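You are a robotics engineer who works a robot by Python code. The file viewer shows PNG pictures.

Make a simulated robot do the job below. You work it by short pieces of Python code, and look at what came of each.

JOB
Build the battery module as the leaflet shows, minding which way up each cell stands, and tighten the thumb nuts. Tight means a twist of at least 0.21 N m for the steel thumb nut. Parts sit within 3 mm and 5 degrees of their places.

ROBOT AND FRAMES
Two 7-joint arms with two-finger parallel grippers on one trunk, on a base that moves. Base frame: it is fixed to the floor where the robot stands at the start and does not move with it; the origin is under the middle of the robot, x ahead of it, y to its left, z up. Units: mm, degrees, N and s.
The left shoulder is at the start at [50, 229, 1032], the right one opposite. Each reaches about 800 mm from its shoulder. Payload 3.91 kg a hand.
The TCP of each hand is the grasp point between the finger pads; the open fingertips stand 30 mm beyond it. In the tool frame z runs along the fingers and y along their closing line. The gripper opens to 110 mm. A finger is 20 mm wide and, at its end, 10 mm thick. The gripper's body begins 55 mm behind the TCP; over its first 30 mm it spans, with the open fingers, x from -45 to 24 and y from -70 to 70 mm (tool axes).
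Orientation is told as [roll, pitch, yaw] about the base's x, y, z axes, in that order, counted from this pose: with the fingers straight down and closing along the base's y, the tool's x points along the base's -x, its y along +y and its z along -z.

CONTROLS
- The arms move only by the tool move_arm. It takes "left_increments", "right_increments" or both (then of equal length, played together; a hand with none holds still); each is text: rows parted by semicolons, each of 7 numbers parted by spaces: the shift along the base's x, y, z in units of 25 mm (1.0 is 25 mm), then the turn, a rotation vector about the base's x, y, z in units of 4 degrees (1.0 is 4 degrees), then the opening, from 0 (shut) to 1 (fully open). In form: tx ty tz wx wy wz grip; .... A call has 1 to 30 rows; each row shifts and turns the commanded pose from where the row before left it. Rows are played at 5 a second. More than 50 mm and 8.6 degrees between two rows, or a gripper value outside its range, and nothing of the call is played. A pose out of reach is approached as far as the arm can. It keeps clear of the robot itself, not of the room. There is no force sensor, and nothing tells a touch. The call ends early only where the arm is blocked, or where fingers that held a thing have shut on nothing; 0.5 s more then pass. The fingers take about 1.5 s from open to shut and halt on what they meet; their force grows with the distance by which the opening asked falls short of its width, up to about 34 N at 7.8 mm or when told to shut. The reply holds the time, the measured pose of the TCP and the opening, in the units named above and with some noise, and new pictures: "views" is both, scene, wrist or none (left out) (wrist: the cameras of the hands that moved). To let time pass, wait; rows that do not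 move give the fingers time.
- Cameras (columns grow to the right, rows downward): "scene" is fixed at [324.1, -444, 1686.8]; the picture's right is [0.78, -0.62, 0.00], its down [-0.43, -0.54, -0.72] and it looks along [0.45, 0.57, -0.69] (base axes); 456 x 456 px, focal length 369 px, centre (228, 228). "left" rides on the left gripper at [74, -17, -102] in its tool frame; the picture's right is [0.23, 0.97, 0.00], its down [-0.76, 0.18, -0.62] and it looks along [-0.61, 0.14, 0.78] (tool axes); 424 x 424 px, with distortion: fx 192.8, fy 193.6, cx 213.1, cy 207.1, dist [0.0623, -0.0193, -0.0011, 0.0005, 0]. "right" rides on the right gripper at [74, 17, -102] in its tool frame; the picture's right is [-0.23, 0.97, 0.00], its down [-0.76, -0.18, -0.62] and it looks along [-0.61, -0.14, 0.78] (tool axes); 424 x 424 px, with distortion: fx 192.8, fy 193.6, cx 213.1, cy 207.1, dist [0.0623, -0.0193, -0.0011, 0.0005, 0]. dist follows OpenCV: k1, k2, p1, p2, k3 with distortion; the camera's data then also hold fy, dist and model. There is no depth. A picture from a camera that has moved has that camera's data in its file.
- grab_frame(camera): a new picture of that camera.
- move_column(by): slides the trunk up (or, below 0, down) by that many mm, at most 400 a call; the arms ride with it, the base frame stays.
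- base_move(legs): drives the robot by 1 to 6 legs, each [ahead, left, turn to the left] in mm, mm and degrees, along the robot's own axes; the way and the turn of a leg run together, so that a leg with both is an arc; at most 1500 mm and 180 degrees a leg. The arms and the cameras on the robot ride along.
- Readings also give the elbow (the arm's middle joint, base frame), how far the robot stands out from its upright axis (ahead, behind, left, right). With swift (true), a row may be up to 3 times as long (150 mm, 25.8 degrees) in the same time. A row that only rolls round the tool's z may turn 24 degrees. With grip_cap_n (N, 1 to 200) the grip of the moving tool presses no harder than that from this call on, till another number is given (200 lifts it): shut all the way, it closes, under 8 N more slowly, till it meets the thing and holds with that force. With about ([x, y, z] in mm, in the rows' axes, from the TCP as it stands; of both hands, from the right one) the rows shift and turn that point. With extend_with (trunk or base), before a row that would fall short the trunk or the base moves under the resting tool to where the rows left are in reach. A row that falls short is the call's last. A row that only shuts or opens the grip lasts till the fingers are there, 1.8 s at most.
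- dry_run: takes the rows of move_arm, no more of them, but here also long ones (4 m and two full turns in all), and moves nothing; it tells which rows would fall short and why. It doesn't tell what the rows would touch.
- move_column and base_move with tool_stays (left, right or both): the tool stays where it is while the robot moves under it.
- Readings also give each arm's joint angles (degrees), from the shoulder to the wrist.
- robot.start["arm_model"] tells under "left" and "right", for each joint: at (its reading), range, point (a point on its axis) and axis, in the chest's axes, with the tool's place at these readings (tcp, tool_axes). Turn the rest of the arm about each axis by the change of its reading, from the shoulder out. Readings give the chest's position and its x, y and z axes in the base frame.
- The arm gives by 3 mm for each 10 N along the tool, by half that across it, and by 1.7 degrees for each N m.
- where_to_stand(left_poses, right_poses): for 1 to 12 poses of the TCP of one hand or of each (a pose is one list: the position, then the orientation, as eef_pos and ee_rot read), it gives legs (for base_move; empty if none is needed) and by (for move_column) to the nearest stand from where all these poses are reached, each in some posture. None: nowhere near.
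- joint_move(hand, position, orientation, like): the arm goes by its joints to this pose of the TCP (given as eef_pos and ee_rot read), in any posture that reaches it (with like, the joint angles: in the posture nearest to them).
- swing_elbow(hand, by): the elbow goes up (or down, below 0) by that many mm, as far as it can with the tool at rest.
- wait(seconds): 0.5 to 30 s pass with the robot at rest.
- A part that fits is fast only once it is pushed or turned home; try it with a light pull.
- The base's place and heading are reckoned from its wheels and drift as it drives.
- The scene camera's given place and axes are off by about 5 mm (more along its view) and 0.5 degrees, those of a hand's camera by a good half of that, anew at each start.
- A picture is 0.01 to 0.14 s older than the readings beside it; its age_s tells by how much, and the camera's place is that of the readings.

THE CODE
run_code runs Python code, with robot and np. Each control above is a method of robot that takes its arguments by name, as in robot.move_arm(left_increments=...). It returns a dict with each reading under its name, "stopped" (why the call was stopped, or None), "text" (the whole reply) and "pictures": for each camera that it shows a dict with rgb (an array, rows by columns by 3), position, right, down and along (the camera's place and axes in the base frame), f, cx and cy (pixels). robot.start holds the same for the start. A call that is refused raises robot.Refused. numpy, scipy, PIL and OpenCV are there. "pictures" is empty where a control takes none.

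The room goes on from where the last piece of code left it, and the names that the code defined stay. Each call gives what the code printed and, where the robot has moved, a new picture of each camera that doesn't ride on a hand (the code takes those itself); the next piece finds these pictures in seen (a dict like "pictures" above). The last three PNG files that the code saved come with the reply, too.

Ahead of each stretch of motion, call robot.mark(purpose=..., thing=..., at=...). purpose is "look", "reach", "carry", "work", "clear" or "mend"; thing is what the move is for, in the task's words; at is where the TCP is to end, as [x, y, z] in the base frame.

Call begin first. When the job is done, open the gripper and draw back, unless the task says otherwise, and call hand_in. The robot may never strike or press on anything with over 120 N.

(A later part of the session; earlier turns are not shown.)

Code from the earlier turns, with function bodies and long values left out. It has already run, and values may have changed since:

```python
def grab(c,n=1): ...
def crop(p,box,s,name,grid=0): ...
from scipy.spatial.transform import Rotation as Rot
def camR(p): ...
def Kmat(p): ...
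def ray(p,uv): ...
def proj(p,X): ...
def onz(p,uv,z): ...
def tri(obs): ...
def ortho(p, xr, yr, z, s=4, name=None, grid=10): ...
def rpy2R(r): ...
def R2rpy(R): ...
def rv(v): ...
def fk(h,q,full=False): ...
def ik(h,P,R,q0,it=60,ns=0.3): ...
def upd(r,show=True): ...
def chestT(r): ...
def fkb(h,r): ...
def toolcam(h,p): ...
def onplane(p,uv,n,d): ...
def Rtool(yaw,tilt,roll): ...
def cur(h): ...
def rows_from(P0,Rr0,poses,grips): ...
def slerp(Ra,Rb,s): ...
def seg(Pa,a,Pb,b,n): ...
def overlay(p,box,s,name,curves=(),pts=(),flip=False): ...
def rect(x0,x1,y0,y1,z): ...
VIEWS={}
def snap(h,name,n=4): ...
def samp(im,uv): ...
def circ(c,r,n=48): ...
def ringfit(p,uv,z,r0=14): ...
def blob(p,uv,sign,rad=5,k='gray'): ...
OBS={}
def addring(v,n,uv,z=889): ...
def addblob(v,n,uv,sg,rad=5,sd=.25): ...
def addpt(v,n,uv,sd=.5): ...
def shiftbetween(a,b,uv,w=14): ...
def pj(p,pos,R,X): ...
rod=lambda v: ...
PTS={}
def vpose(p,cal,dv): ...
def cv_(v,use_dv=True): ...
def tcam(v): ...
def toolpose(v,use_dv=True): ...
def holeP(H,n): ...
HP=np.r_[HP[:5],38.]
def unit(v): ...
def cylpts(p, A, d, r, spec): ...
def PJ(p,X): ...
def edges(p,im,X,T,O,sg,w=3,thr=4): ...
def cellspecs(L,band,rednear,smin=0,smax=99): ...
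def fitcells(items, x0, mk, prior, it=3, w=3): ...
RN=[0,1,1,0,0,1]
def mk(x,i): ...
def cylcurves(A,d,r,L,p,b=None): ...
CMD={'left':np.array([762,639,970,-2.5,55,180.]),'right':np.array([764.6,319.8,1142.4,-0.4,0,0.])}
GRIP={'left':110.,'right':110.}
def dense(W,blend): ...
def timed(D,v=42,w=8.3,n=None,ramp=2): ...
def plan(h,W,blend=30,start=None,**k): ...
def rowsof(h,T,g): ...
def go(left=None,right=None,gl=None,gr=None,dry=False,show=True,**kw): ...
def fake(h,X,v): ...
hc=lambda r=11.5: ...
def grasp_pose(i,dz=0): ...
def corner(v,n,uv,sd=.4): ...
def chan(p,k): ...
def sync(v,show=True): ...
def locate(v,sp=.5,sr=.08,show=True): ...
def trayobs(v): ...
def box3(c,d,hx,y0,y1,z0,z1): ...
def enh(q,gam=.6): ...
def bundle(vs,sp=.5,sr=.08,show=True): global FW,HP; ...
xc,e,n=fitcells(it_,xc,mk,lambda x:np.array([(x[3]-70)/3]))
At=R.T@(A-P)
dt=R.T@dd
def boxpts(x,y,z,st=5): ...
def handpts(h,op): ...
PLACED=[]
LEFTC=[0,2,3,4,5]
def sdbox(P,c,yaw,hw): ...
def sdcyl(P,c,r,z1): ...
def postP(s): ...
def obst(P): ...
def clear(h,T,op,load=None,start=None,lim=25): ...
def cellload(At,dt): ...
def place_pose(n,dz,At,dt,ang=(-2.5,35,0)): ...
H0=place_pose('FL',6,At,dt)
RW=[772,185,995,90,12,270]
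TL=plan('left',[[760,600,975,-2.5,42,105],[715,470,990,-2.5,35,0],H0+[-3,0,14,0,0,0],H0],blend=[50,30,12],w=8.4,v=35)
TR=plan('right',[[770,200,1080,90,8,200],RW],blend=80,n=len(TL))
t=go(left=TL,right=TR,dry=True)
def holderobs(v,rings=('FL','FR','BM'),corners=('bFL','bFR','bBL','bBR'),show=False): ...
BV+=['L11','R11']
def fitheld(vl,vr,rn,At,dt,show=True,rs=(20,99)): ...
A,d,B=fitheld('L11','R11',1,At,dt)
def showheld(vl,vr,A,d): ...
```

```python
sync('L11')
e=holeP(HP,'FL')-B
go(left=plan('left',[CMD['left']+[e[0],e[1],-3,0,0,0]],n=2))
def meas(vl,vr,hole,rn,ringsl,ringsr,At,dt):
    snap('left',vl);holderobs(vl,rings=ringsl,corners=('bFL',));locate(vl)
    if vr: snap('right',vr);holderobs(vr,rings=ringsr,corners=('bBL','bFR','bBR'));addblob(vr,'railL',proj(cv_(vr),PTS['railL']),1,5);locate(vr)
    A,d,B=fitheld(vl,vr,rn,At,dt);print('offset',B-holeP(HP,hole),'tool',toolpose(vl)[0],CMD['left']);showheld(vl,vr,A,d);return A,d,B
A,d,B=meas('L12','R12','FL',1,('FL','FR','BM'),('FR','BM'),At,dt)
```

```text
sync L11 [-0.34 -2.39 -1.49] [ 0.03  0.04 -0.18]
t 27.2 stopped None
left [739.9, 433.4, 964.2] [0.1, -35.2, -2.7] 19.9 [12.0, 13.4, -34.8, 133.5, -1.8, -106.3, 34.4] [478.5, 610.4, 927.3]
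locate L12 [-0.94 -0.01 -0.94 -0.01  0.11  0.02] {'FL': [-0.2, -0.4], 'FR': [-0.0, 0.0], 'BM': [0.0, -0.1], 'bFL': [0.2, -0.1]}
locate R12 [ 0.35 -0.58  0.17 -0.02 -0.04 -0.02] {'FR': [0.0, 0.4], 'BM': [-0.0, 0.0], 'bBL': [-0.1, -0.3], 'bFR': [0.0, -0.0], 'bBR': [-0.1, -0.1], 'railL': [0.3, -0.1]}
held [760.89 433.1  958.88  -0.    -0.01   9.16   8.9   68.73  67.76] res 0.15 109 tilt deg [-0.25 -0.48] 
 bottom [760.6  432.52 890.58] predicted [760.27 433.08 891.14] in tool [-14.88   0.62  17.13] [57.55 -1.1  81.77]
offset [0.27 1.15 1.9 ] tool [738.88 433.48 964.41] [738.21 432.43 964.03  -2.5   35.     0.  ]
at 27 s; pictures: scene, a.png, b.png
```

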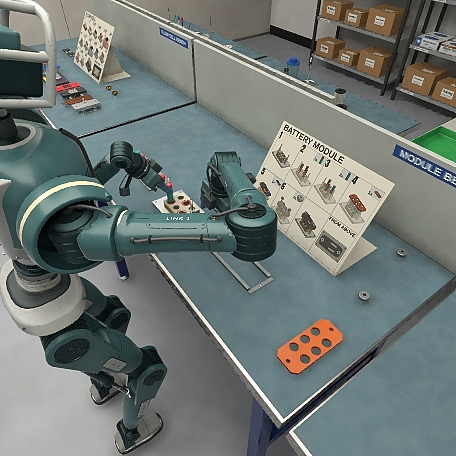

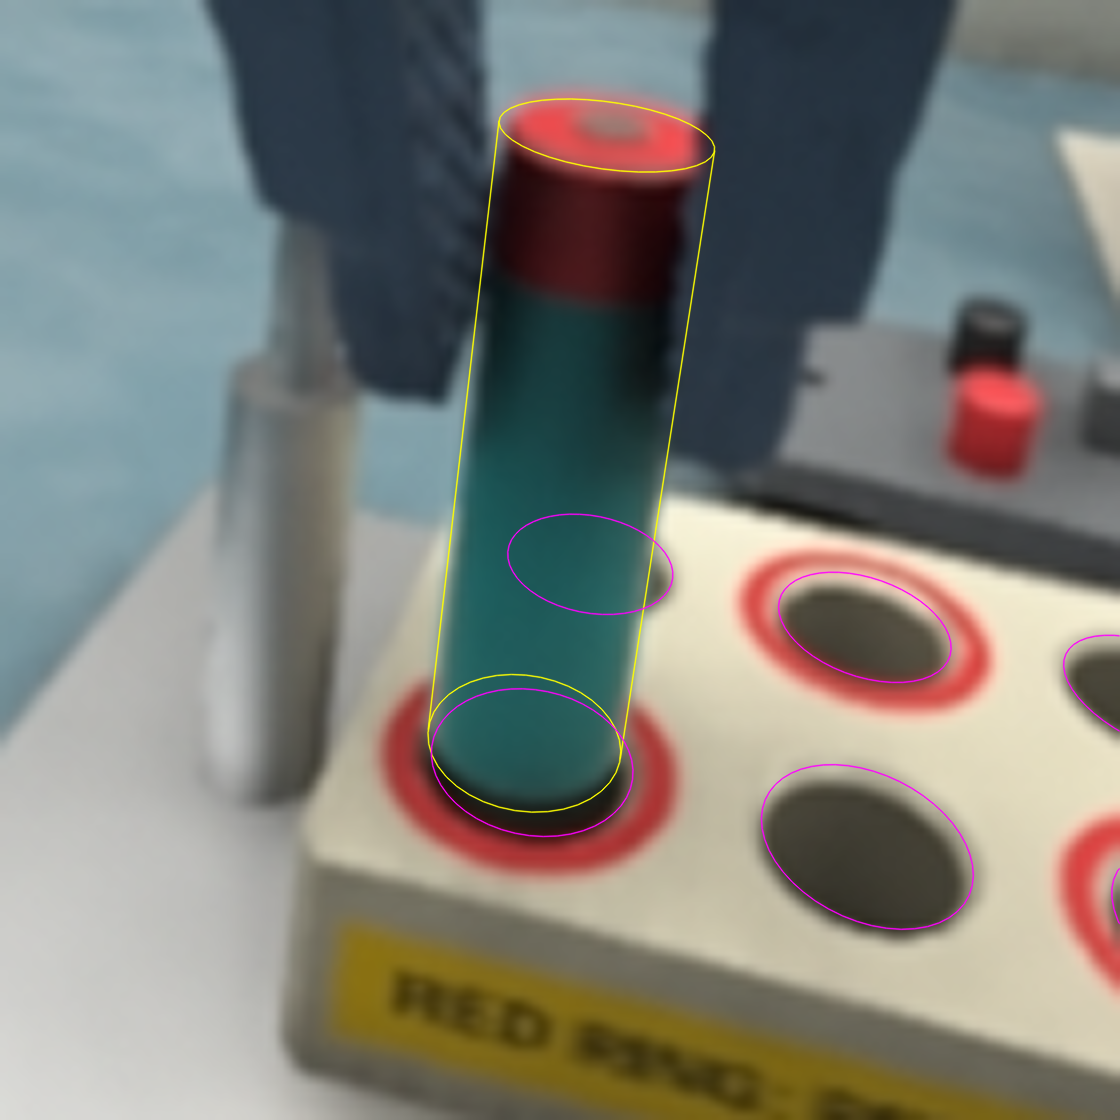

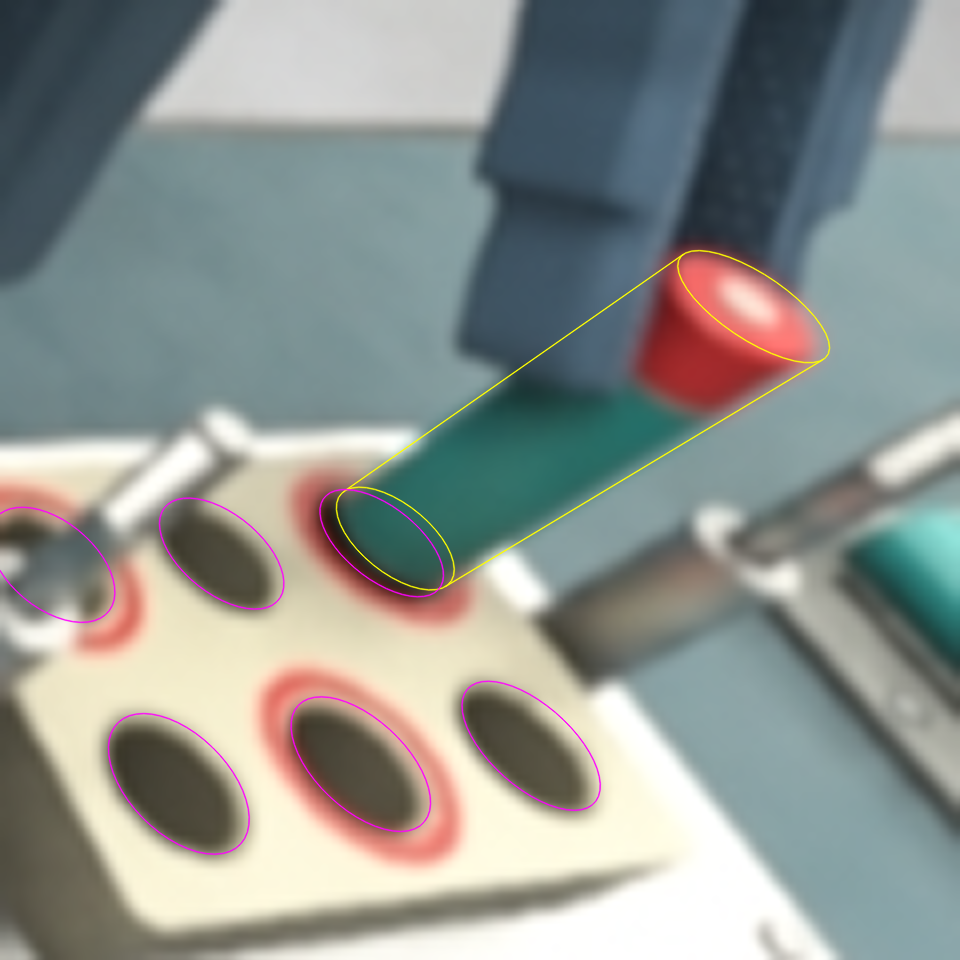

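```python
sync('L12')
e=holeP(HP,'FL')-B;X=CMD['left']+[e[0],e[1]*.9,0,0,0,0]
T=[X+[0,0,-z,0,0,0] for z in(.5,2,5,10,17,24,28,29.3)]
go(left=T)
A,d,B=meas('L13','R13','FL',1,('FL','FR','BM'),('FR','BM'),At,dt)
```

```text
sync L12 [0.67 1.05 0.37] [ 0.14  0.08 -0.14]
t 29.0 stopped None
left [739.7, 432.8, 936.0] [0.1, -35.2, -2.8] 19.9 [8.3, 15.0, -35.6, 131.0, -3.3, -99.9, 35.5] [460.4, 619.2, 930.4]
locate L13 [-1.06  0.11 -0.41 -0.02  0.06  0.05] {'FL': [-0.3, -0.2], 'FR': [-0.0, 0.0], 'BM': [0.3, 0.0], 'bFL': [0.2, -0.3]}
locate R13 [ 0.31 -0.59  0.22 -0.02 -0.03 -0.03] {'FR': [0.1, 0.4], 'BM': [-0.0, 0.0], 'bBL': [-0.1, -0.3], 'bFR': [0.2, 0.0], 'bBR': [-0.1, -0.1], 'railL': [0.2, -0.1]}
held [760.79 432.2  930.45  -0.    -0.01   8.88   8.08  67.5   67.5 ] res 0.2 62 tilt deg [-0.12 -0.32] 
 bottom [760.64 431.82 862.15] predicted [760.37 432.34 862.83] in tool [-14.8    0.4   17.22] [57.6  -0.74 81.74]
offset [  0.31   0.45 -26.53] tool [738.79 432.84 936.04] [738.61 432.44 935.11  -2.5   35.     0.  ]
at 29 s; pictures: scene, a.png, b.png
```

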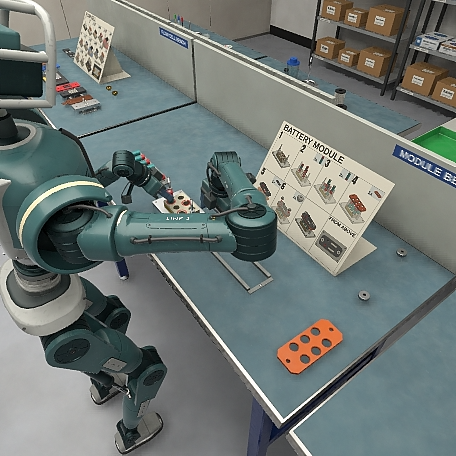

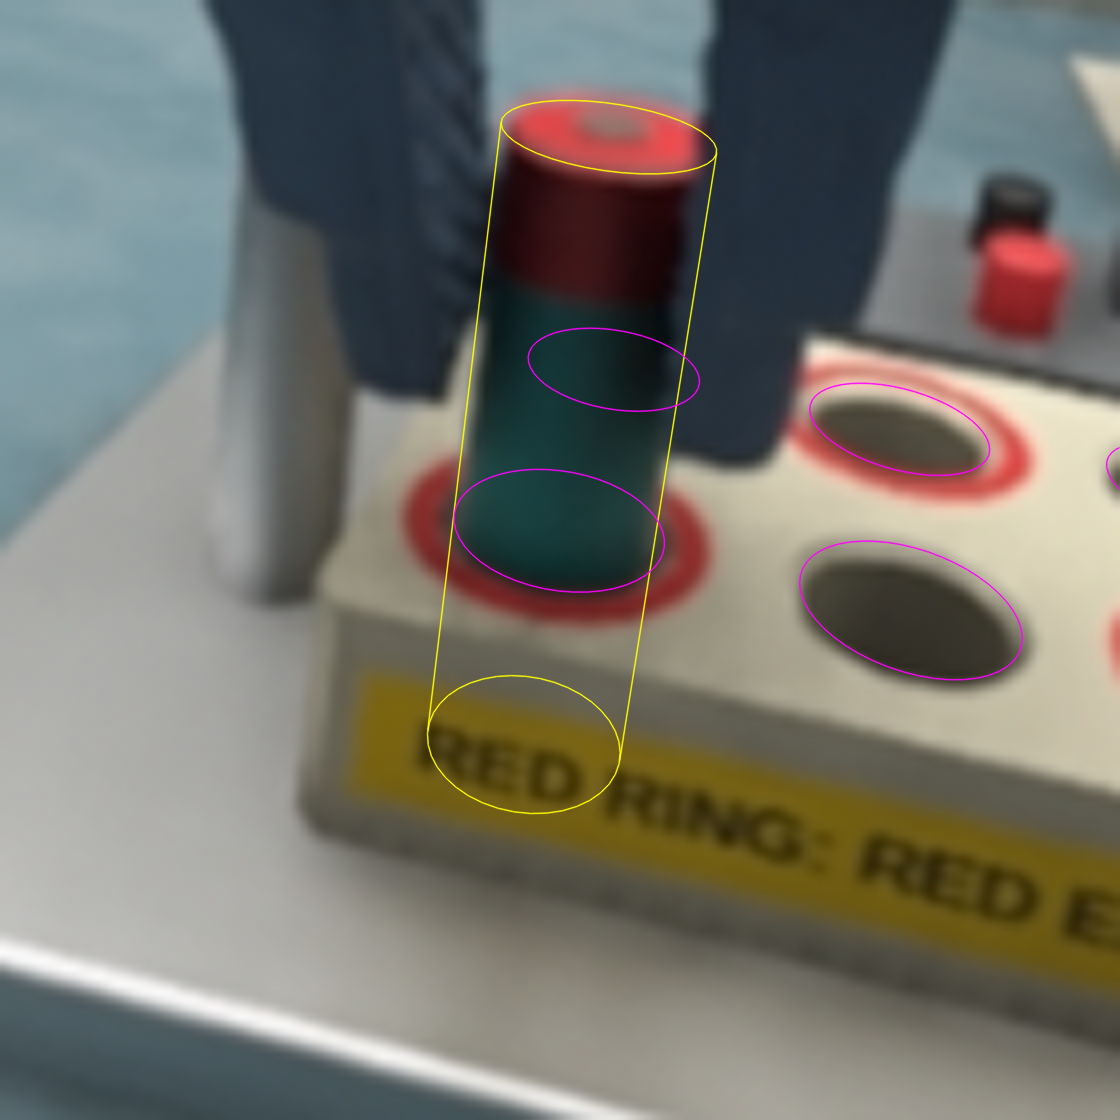

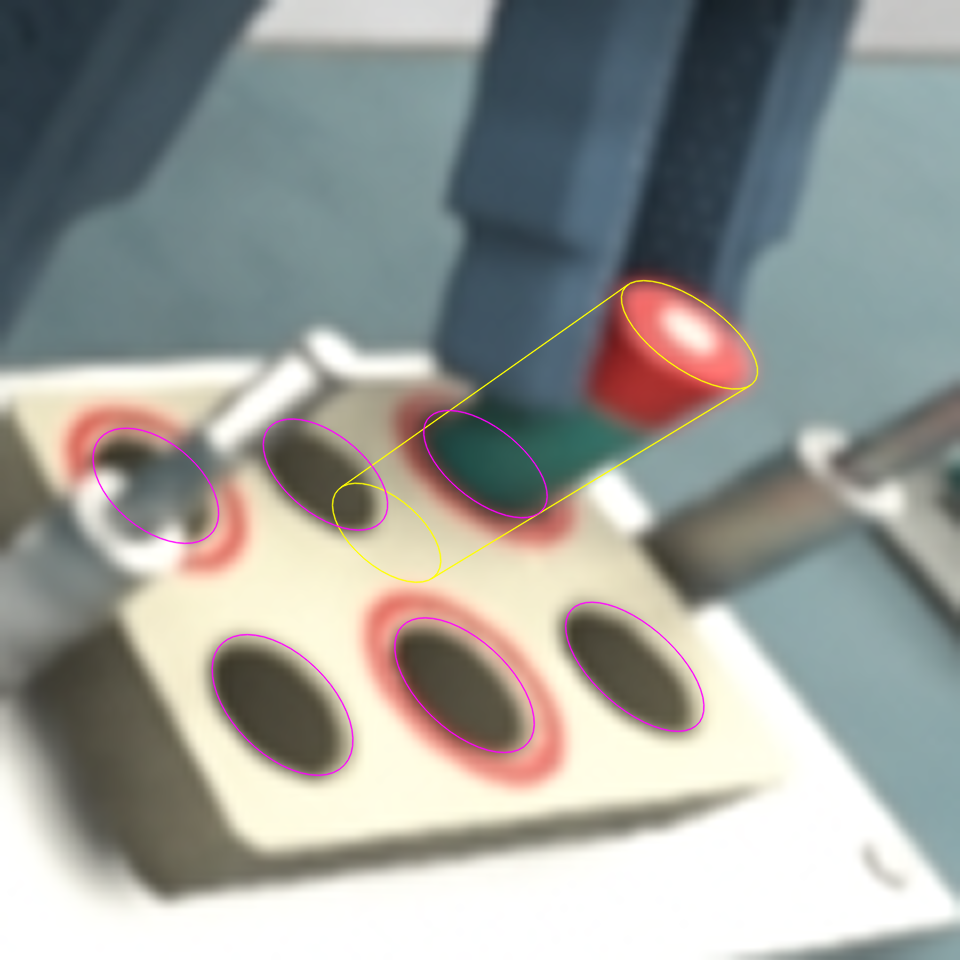

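```python
OFF={'left':np.array([-.64,.55,.05]),'right':np.zeros(3)}
def setoff(h,o):
    o=np.array(o,float);CMD[h][:3]+=o-OFF[h];OFF[h]=o
def sync(v,show=True):
    h=VIEWS[v]['hand'];P,R=toolpose(v);setoff(h,OFF[h]+P-CMD[h][:3])
    if show: print('sync',v,'OFF',OFF[h],np.degrees(Rot.from_matrix(R@Rtool(*CMD[h][3:]).T).as_rotvec()))
for v in('L9',): locate(v)
it_=[(cv_('L4'),i,RN[i],0,99) for i in(0,1,2,5)]+[(cv_('L3'),i,RN[i],0,99) for i in range(6)]+[(cv_('R3'),0,0,0,99)]+[(cv_('L5'),i,RN[i],0,99) for i in(1,3,4)]+[(cv_('L8'),i,RN[i],0,99) for i in range(5)]
xc,e,n=fitcells(it_,xc,mk,lambda x:np.array([(x[3]-70)/3]))
REL=toolpose('L9')[0]-mk(xc,1)[0];print(REL,xc[0])
GA=(-2.5,55,180)
def grasp_pose(i,dz=0): return np.r_[mk(xc,i)[0]+[REL[0],.25,REL[2]-.4+dz],GA]
robot.mark(purpose='clear',thing='cell',at=(CMD['left'][:3]+[0,0,40]).tolist())
go(left=[CMD['left']],gl=26)
snap('left','L14');crop(VIEWS['L14'],(130,100,300,250),6,'a.png',10)
PLACED.append('FL')
def back_path(i):
    X=CMD['left'].copy();g=grasp_pose(i)
    up=X+[0,0,34,0,0,0]
    W=[up,[735,max(X[1]+40,470),1010,-2.5,35,25],[750,g[1]-15,960,-2.5,52,160],g+[0,0,24,0,0,0],g]
    return plan('left',W,blend=[8,40,40,8],w=8.4,v=35)
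setoff('left',[-.6,1.3,.6])
T=back_path(2);print(len(T),clear('left',T,28),go(left=T,dry=True))
```

```text
locate L9 [ 0.22 -0.55 -0.03 -0.01  0.   -0.02] {'sR': [0.2, -0.2], 'tBR': [0.3, 0.2], 'bBL': [-0.4, 0.2]}
[-5.24  0.72 21.75] 867.4031594944194
t 29.6 stopped None
left [739.7, 431.9, 934.2] [0.1, -35.2, -2.8] 25.6 [8.1, 15.1, -35.7, 130.8, -3.4, -99.5, 35.6] [458.4, 620.3, 924.2]
26 {('fing', 'holder'): (16.7, 0.0), ('fing', 'post1'): (10.5, 0.0), ('fing', 'FL'): (2.3, 1.3), ('fing', 'c2'): (3.4, 26.0), ('fing', 'c3'): (4.6, 26.0), ('fing', 'bench'): (9.4, 26.0)} every row is in reach
at 30 s; pictures: scene, a.png
```

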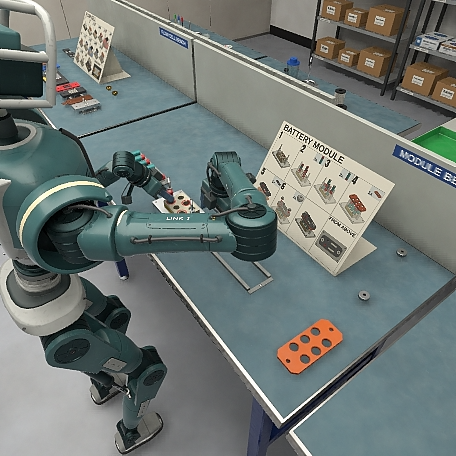

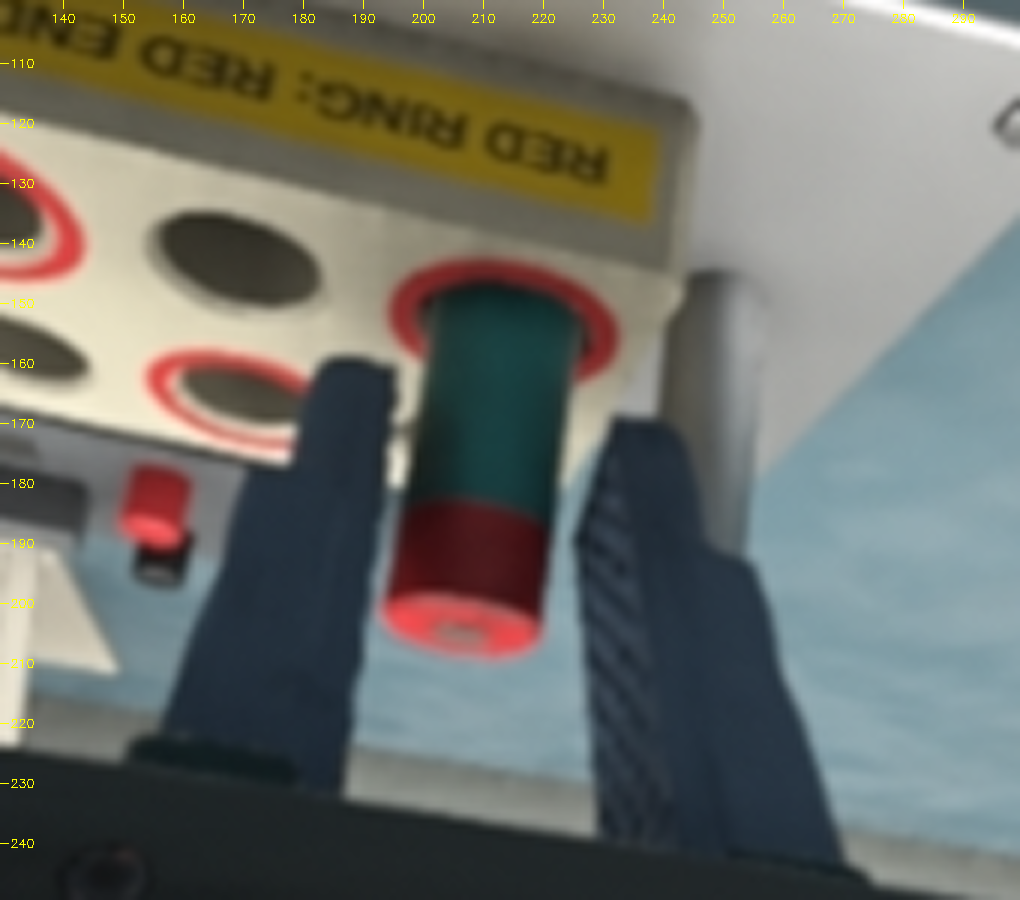

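```python
NV=[14]
def nv(): NV[0]+=1;return str(NV[0])
def reach_cell(i):
    robot.mark(purpose='reach',thing='cell',at=grasp_pose(i)[:3].tolist())
    T=back_path(i);T=np.r_[T,T[-1:]]
    go(left=T,gl=[26]*4+[31.5])
    v='L'+nv();p=snap('left',v);trayobs(v);locate(v);P,R=toolpose(v);print('err',P-grasp_pose(i)[:3],R2rpy(R))
    crop(p,(0,30,424,290),3,'a.png',20);return v
v=reach_cell(2)
```

```text
t 35.2 stopped None
left [763.9, 684.1, 888.3] [-0.1, 55.4, 177.1] 31.6 [-0.5, 80.7, -43.4, 120.5, -16.3, -34.9, -85.1] [415.3, 854.8, 1157.8]
locate L15 [ 1.2  -1.   -0.78 -0.   -0.03 -0.09] {'sR': [0.1, 0.1], 'sL': [0.6, -0.3], 'tBR': [-0.0, -0.0], 'bBL': [-0.4, 0.1], 'tBL': [-1.2, 0.2]}
err [ 1.2   0.5  -0.67] [ -0.03  55.4  177.06]
at 35 s; pictures: scene, a.png
```

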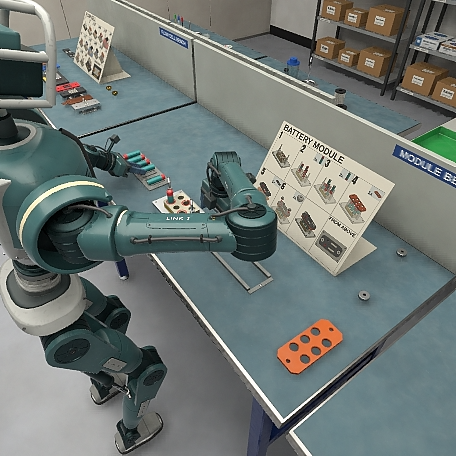

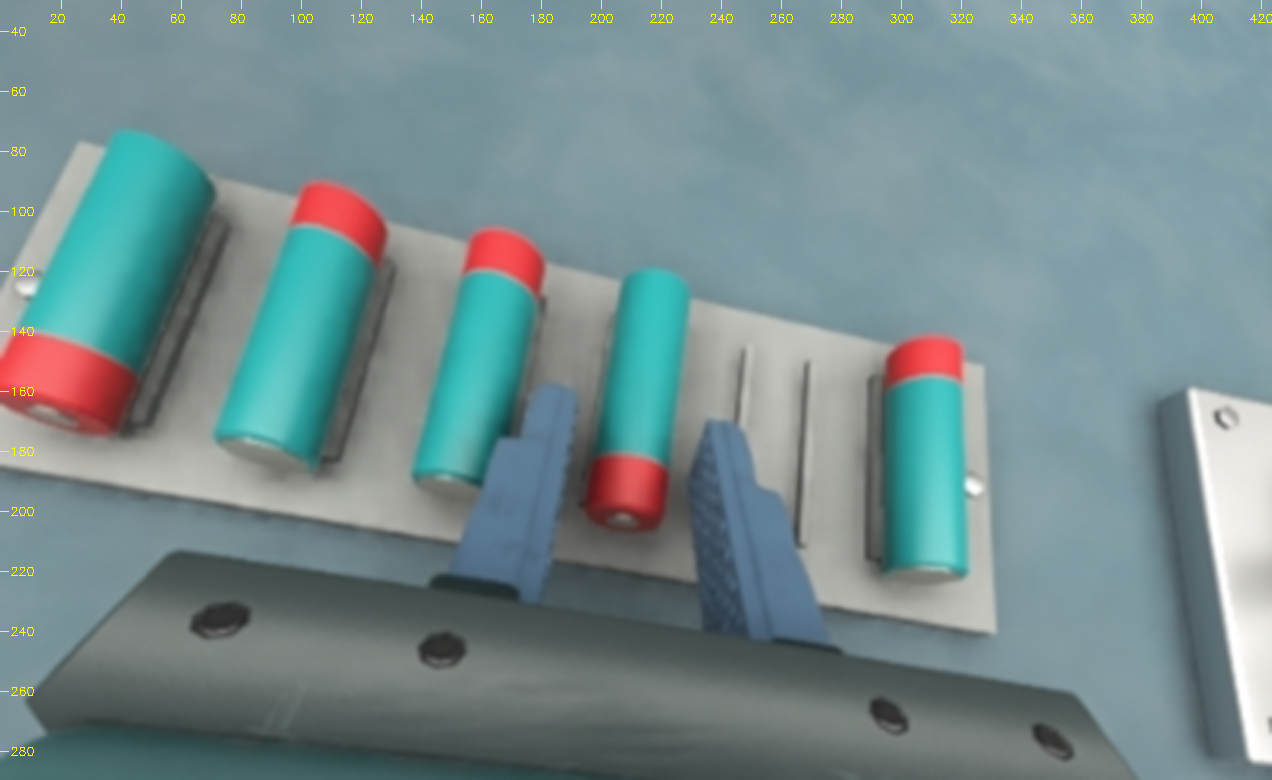

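```python
def close_cell(i,v):
    P,R=toolpose(v);e=P-grasp_pose(i)[:3];sync(v)
    if e[2]<-.35 or e[2]>.9 or abs(e[1])>1.2 or abs(e[0])>1.8:
        g=grasp_pose(i);go(left=[g,g,g],gl=[GRIP['left']]*2+[0])
    else: go(left=[CMD['left']],gl=0)
    v='L'+nv();p=snap('left',v);trayobs(v);locate(v);P,R=toolpose(v);print('err',P-grasp_pose(i)[:3],R2rpy(R))
    A,dd,*_=mk(xc,i);At=R.T@(A-P);dt=R.T@dd;At[1]=.5;dt[1]=-.007;dt=unit(dt);print('At',At,dt*100)
    return At,dt
def carry_path(hole,At,dt,dz=4):
    X=CMD['left'].copy();H0=place_pose(hole,dz,At,dt)
    W=[X+[0,0,26,0,0,0],[760,X[1]-(X[1]-470)*.35,985,-2.5,42,105],[722,470,1022,-2.5,35,8],np.r_[H0[:2],1022,H0[3:]],H0]
    return plan('left',W,blend=[10,50,25,14],w=8.4,v=35)
At,dt=close_cell(2,v);LEFTC.remove(2)
T=carry_path('BM',At,dt);print(len(T),clear('left',T,20,cellload(At,dt)),go(left=T,dry=True))
```

```text
sync L15 OFF [ 0.6   1.8  -0.07] [-0.   -0.4  -0.41]
t 36.3 stopped None
left [762.0, 683.7, 891.2] [-0.1, 55.2, 177.3] 19.8 [-0.6, 81.2, -43.4, 121.1, -16.1, -35.3, -84.9] [415.6, 855.9, 1161.9]
locate L16 [ 0.93 -0.98 -0.58  0.01 -0.03 -0.15] {'sR': [0.1, 0.2], 'sL': [0.6, -0.3], 'tBR': [-0.0, 0.1], 'bBL': [-0.3, 0.0], 'tBL': [-1.2, 0.1]}
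err [-0.21 -0.35  2.03] [ -0.05  55.26 177.18]
At [-16.12   0.5   17.78] [56.98 -0.7  82.17]
27 {('fing', 'bench'): (9.4, 0.0), ('fing', 'c3'): (7.7, 0.0), ('load', 'bench'): (0.5, 0.0), ('load', 'c3'): (21.0, 1.0), ('load', 'post1'): (9.2, 22.7), ('load', 'FL'): (15.3, 22.7), ('load', 'holder'): (3.7, 27.0), ('fing', 'FL'): (17.4, 27.0)} every row is in reach
at 36 s; pictures: scene
```

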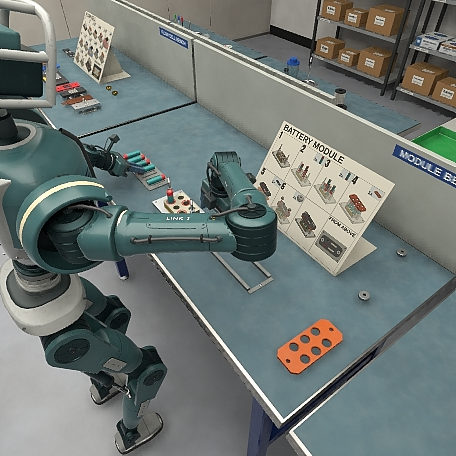

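```python
sync('L16')
robot.mark(purpose='carry',thing='cell',at=place_pose('BM',-26.3,At,dt)[:3].tolist())
go(left=plan('left',[CMD['left']+[0,0,22,0,0,0]],n=3))
v='L'+nv();p=snap('left',v)
d=np.abs(p['rgbf']-VIEWS['L16']['rgbf'])
crop(np.concatenate([VIEWS['L16']['rgb'][100:230,170:260],p['rgb'][100:230,170:260],np.clip(d*3,0,255).astype(np.uint8)[100:230,170:260]],1),(0,0,270,130),5,'a.png')
```

```text
sync L16 OFF [0.4  1.45 1.97] [ 0.02 -0.26 -0.28]
t 37.3 stopped None
left [762.7, 683.8, 911.3] [-0.1, 55.2, 177.3] 19.8 [0.4, 84.5, -42.7, 124.1, -12.6, -36.1, -85.4] [414.7, 856.1, 1179.5]
at 37 s; pictures: scene, a.png
```

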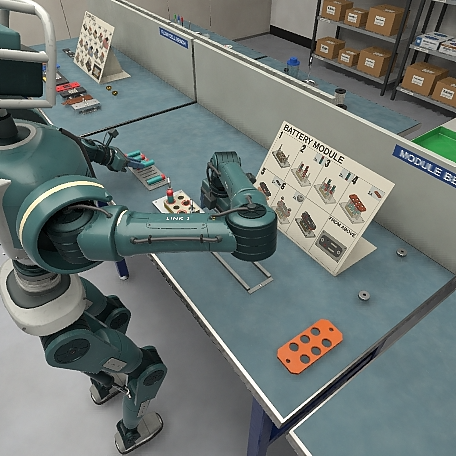

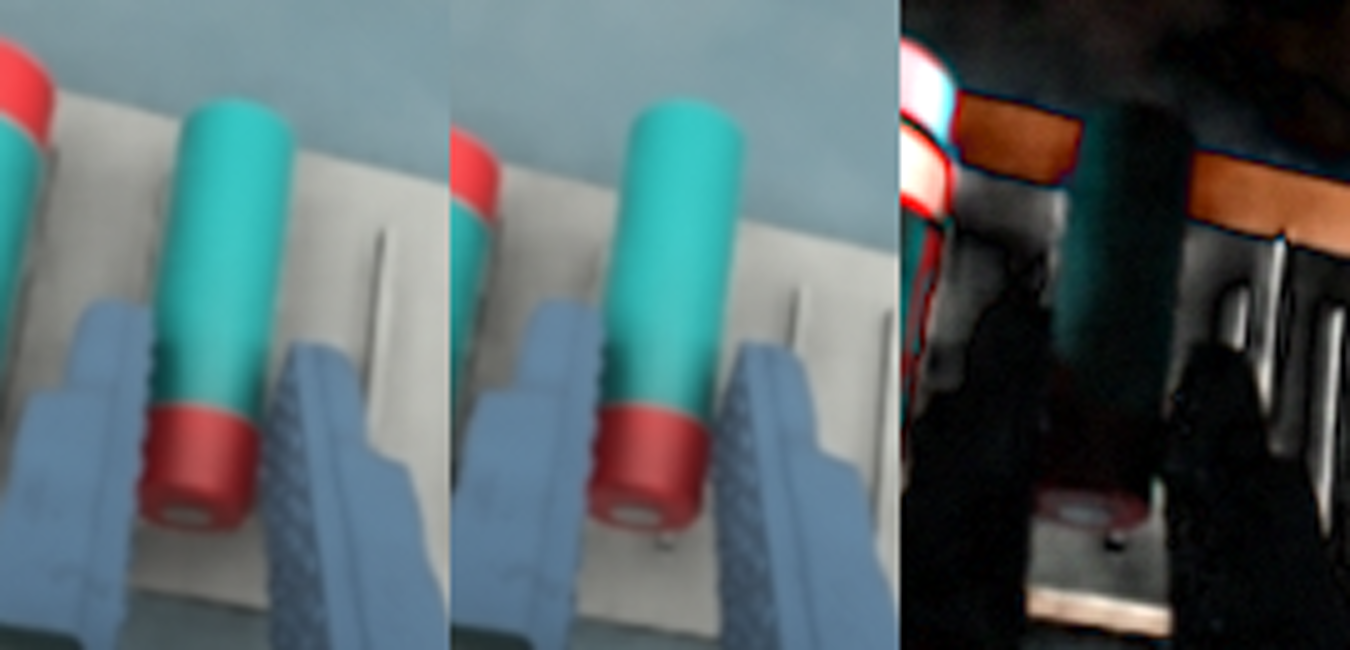

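```python
def carry_path(hole,At,dt,dz=4.5,lift=True):
    X=CMD['left'].copy();H0=place_pose(hole,dz,At,dt)
    W=([X+[0,0,26,0,0,0]] if lift else [])+[[760,X[1]-(X[1]-470)*.35,985,-2.5,42,105],[720,min(450,H0[1]+45) if H0[1]<420 else 438,1025,-2.5,35,4],np.r_[H0[:2],1025,H0[3:]],H0]
    return plan('left',W,blend=([10] if lift else [])+[50,20,14],w=8.4,v=33)
def carry(hole,At,dt,lift=True):
    setoff('left',[-.5,.5,.4])
    T=carry_path(hole,At,dt,lift=lift);T=np.r_[T,T[-1:],T[-1:]];c_=clear('left',T,20,cellload(At,dt));t=go(left=T,dry=True);print(len(T),c_,t)
    bad=[k for k,v in c_.items() if v[0]<3 and v[1]>1.5]
    if bad or not t.startswith('every'): print('NOT MOVED',bad);return False
    robot.mark(purpose='carry',thing='cell',at=place_pose(hole,-26.3,At,dt)[:3].tolist())
    go(left=T);return True
if carry('BM',At,dt,lift=False):
    k=nv();A,d,B=meas('L'+k,'R'+k,'BM',1,('FR','BM'),('FR',),At,dt)
```

```text
29 {('fing', 'c3'): (14.9, 0.0), ('load', 'bench'): (23.0, 0.0), ('load', 'c3'): (23.7, 0.0), ('load', 'post1'): (14.7, 20.7), ('load', 'FL'): (16.5, 21.7), ('load', 'holder'): (4.2, 27.0), ('fing', 'FL'): (17.6, 27.0)} every row is in reach
t 43.2 stopped None
left [775.2, 394.0, 965.2] [0.4, -35.1, -2.6] 19.8 [40.8, 25.6, -60.7, 123.6, 18.2, -102.1, 64.8] [596.5, 669.0, 1011.0]
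locate L18 [ 0.02 -0.67 -0.   -0.04  0.01 -0.02] {'FR': [-0.0, 0.0], 'BM': [0.1, -0.3]}
locate R18 [ 0.3  -0.51  0.04 -0.03 -0.04 -0.03] {'FR': [0.0, 0.4], 'bBL': [-0.1, -0.2], 'bFR': [-0.2, -0.1], 'bBR': [-0.1, -0.0], 'railL': [0.3, -0.1]}
held [798.34 394.44 958.84  -0.    -0.01   9.21   8.82  68.83  67.85] res 0.18 110 tilt deg [-0.2  -0.77] 
 bottom [798.09 393.52 890.55] predicted [797.16 394.25 891.89] in tool [-16.5    0.51  19.7 ] [57.51 -1.73 81.79]
offset [ 1.48 -0.2   1.87] tool [773.53 394.97 965.54] [772.92 394.73 966.8   -2.5   35.     0.  ]
at 43 s; pictures: scene, a.png, b.png
```

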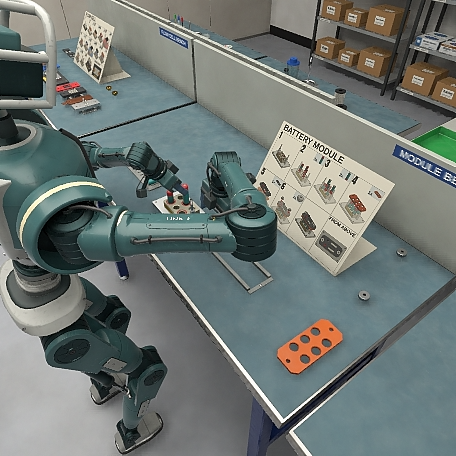

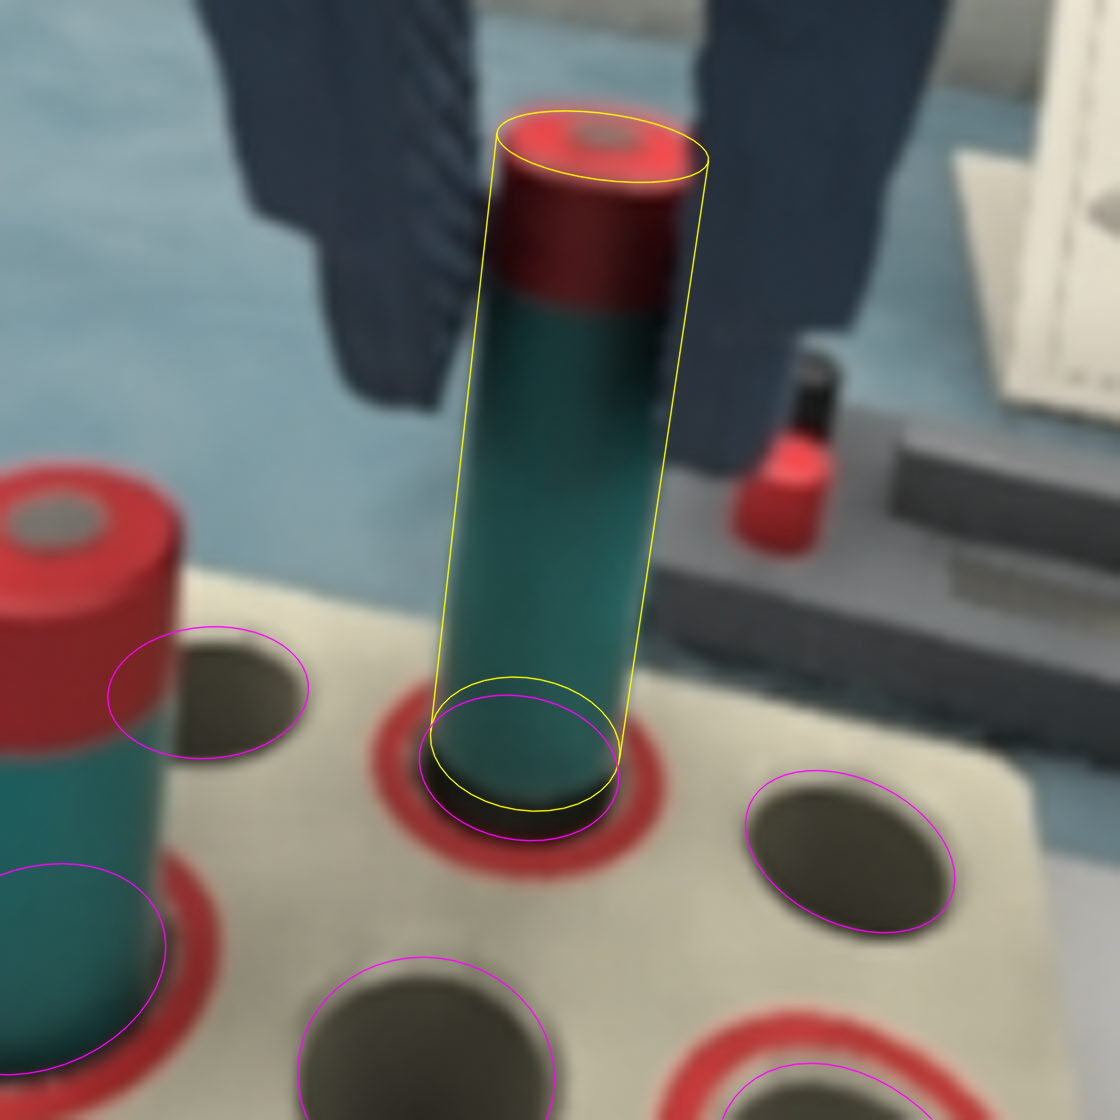

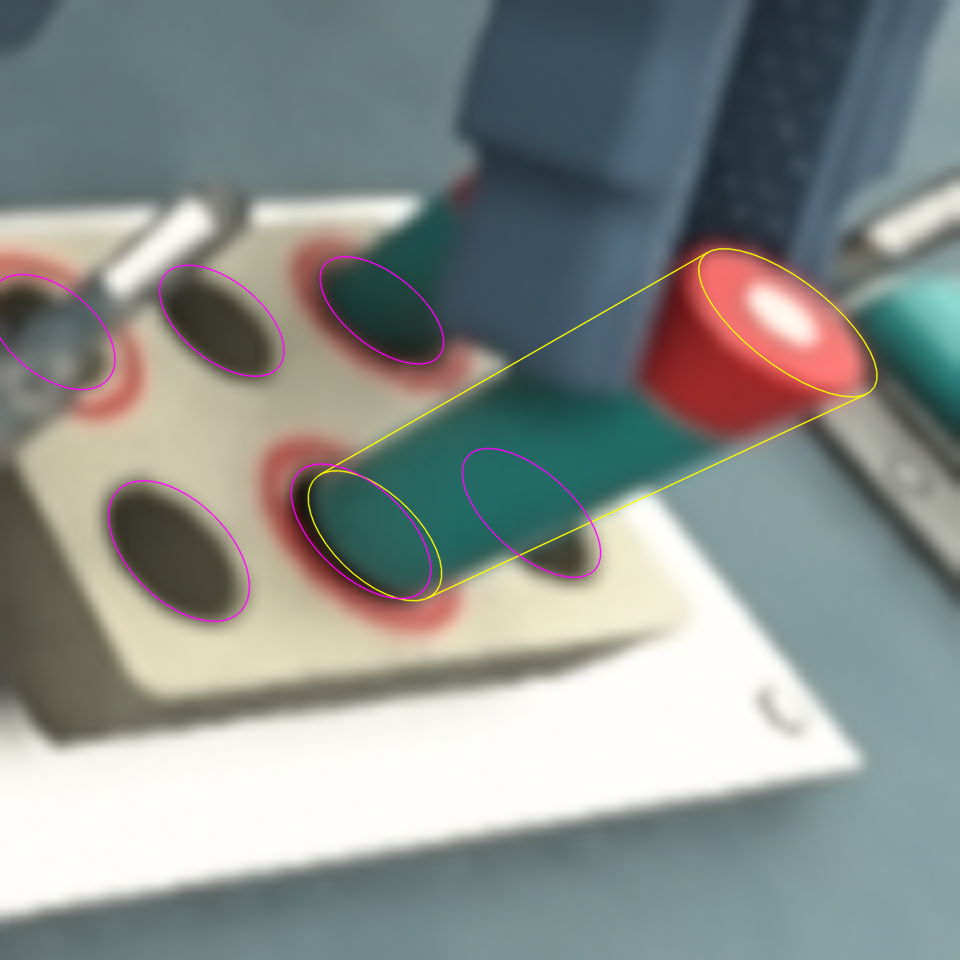

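```python
OFFM=np.array([-.4,.7,.2])
def insert(vl,hole,B):
    sync(vl);e=holeP(HP,hole)-B;X=CMD['left']+[e[0],e[1],0,0,0,0];h=-e[2]
    setoff('left',.7*OFF['left']+.3*OFFM)
    zs=[max(h-2.5,0)*.6,max(h-1,.3),h+2,h+7,h+14,h+21,h+25,h+26.5]
    go(left=[X+[0,0,-z,0,0,0] for z in zs])
insert('L'+k,'BM',B)
k=nv();A,d,B=meas('L'+k,'R'+k,'BM',1,('FR','BM'),('FR',),At,dt)
```

```text
sync L18 OFF [ 0.11  0.74 -0.87] [0.21 0.05 0.05]
t 45.0 stopped None
left [772.5, 394.3, 940.2] [0.4, -35.1, -2.6] 19.8 [38.1, 26.3, -62.7, 122.0, 14.9, -98.3, 65.4] [583.2, 671.4, 1002.3]
locate L19 [-0.64 -0.29 -0.63 -0.01  0.06 -0.01] {'FR': [-0.0, -0.0], 'BM': [0.2, -0.2]}
locate R19 [ 0.33 -0.47  0.03 -0.03 -0.04 -0.03] {'FR': [-0.0, 0.5], 'bBL': [-0.1, -0.2], 'bFR': [0.1, -0.2], 'bBR': [-0.1, -0.1], 'railL': [0.2, -0.1]}
held [796.29 393.51 932.45   0.01  -0.01   8.65   8.49  67.5   67.5 ] res 0.2 63 tilt deg [ 0.3  -0.36] 
 bottom [796.65 393.09 864.15] predicted [795.28 393.82 865.73] in tool [-16.32   0.31  19.85] [56.92 -1.42 82.21]
offset [  0.04  -0.63 -24.53] tool [771.54 394.23 939.34] [772.05 395.17 937.17  -2.5   35.     0.  ]
at 45 s; pictures: scene, a.png, b.png
```

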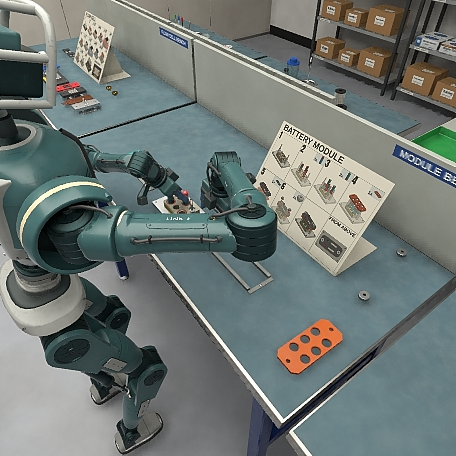

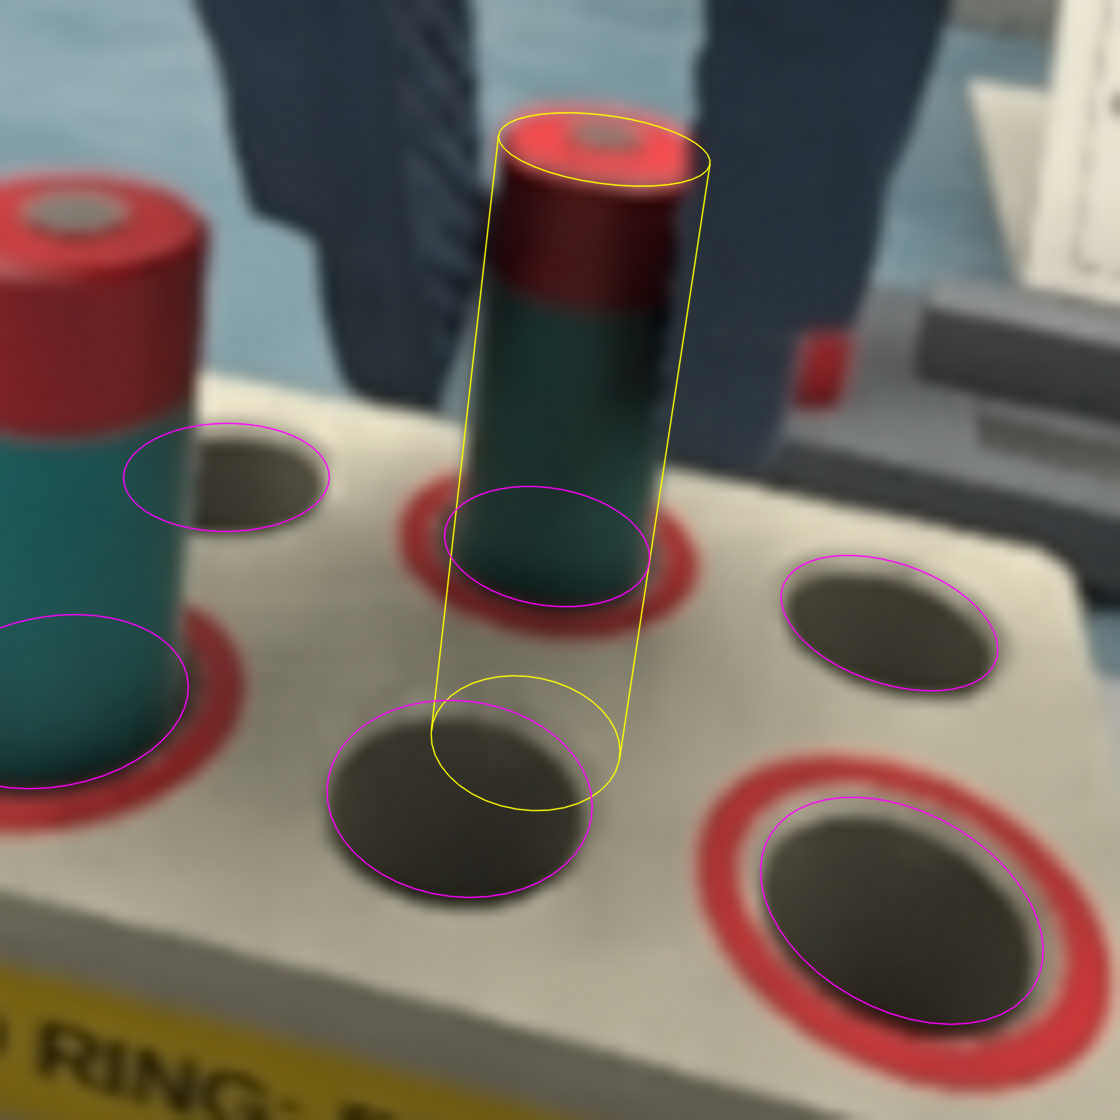

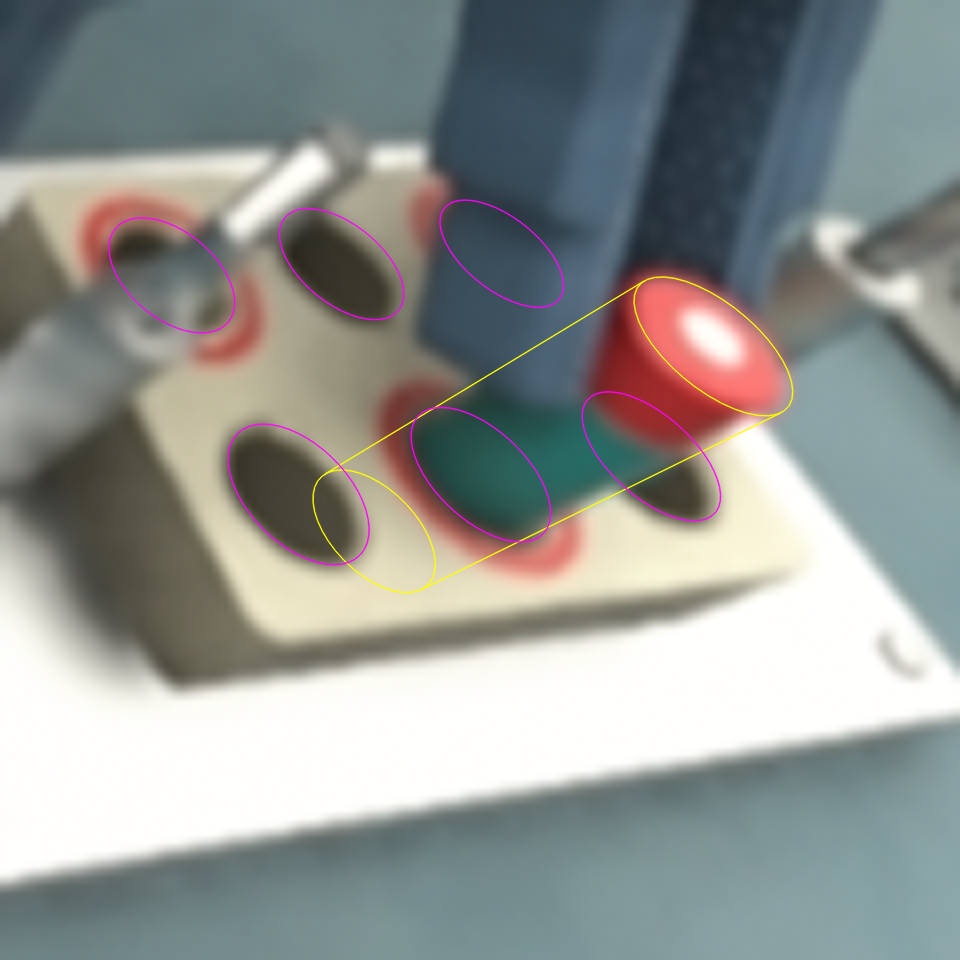

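```python
def release(hole):
    robot.mark(purpose='clear',thing='cell',at=(CMD['left'][:3]+[0,0,40]).tolist())
    go(left=[CMD['left']],gl=26);PLACED.append(hole)
release('BM')
v='L'+nv();snap('left',v);holderobs(v,rings=('FR','BM'),corners=('bFL','bFR'));locate(v)
q=cv_(v);overlay(q,(130,90,330,250),6,'a.png',sum([cylcurves(np.r_[holeP(HP,n)[:2],932.],np.array([0,0,-1.]),10.5,43.3,q,14) for n in PLACED],[]),flip=True)
print(toolpose(v)[0])
```

```text
t 45.6 stopped None
left [771.0, 393.4, 939.3] [-0.2, -35.0, -2.4] 25.7 [37.8, 26.4, -62.5, 122.0, 15.2, -98.0, 65.5] [582.4, 673.6, 1000.7]
locate L20 [-2.28 -0.6  -1.9  -0.02  0.1  -0.03] {'FR': [-0.0, -0.1], 'BM': [0.2, -0.1]}
[770.56 393.94 938.18]
at 46 s; pictures: scene, a.png
```

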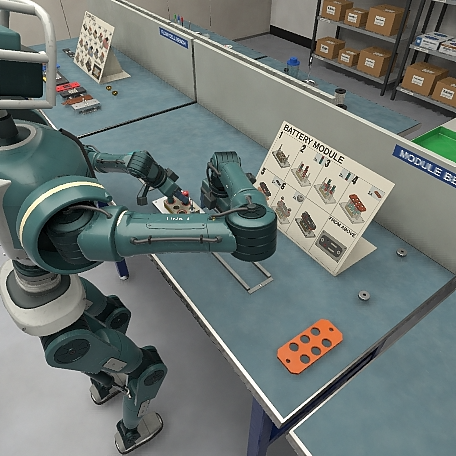

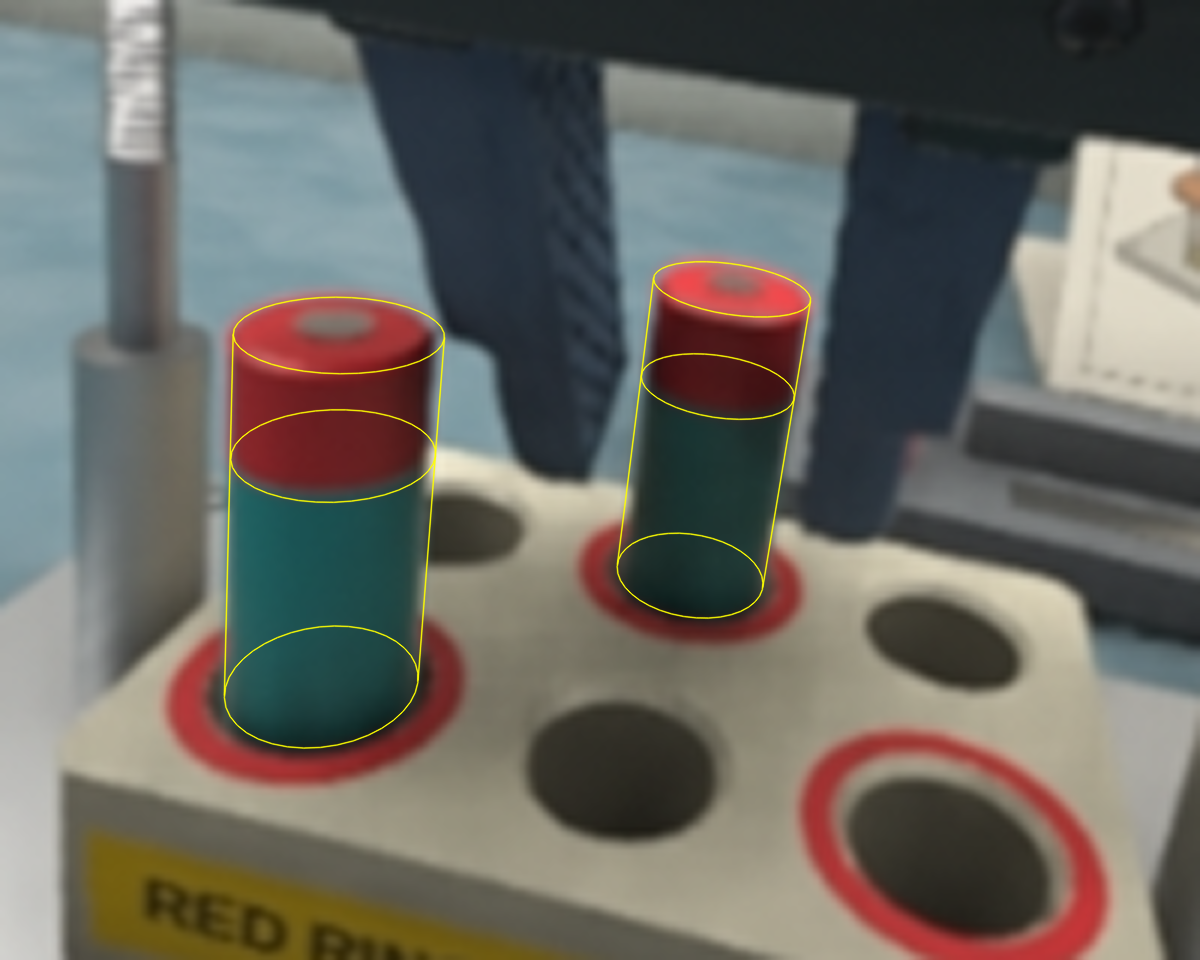

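```python
def back_path(i):
    X=CMD['left'].copy();g=grasp_pose(i)
    W=[X+[0,0,40,0,0,0],[740,max(X[1]+40,460),1012,-2.5,35,20],[755,g[1]-15,955,-2.5,52,162],g+[0,0,24,0,0,0],g]
    return plan('left',W,blend=[10,30,40,8],w=8.4,v=35)
def reach_cell(i):
    setoff('left',[-.3,1.4,.7])
    T=back_path(i);T=np.r_[T,T[-1:]];c_=clear('left',T,28,lim=12);t=go(left=T,dry=True);print(len(T),c_,t)
    if not t.startswith('every') or any(v[0]<1 for v in c_.values()): print('NOT MOVED');return
    robot.mark(purpose='reach',thing='cell',at=grasp_pose(i)[:3].tolist())
    go(left=T,gl=[26]*4+[31.5])
    v='L'+nv();p=snap('left',v);trayobs(v);locate(v);P,R=toolpose(v);print('err',P-grasp_pose(i)[:3],R2rpy(R))
    crop(p,(0,30,424,290),3,'a.png',20);return v
v=reach_cell(5)
```

```text
27 {('fing', 'FL'): (-1.7, 0.0), ('fing', 'BM'): (2.5, 1.0), ('fing', 'c4'): (4.4, 26.0), ('fing', 'c5'): (3.4, 27.0), ('fing', 'bench'): (9.4, 27.0)} every row is in reach
NOT MOVED
at 46 s; pictures: scene
```

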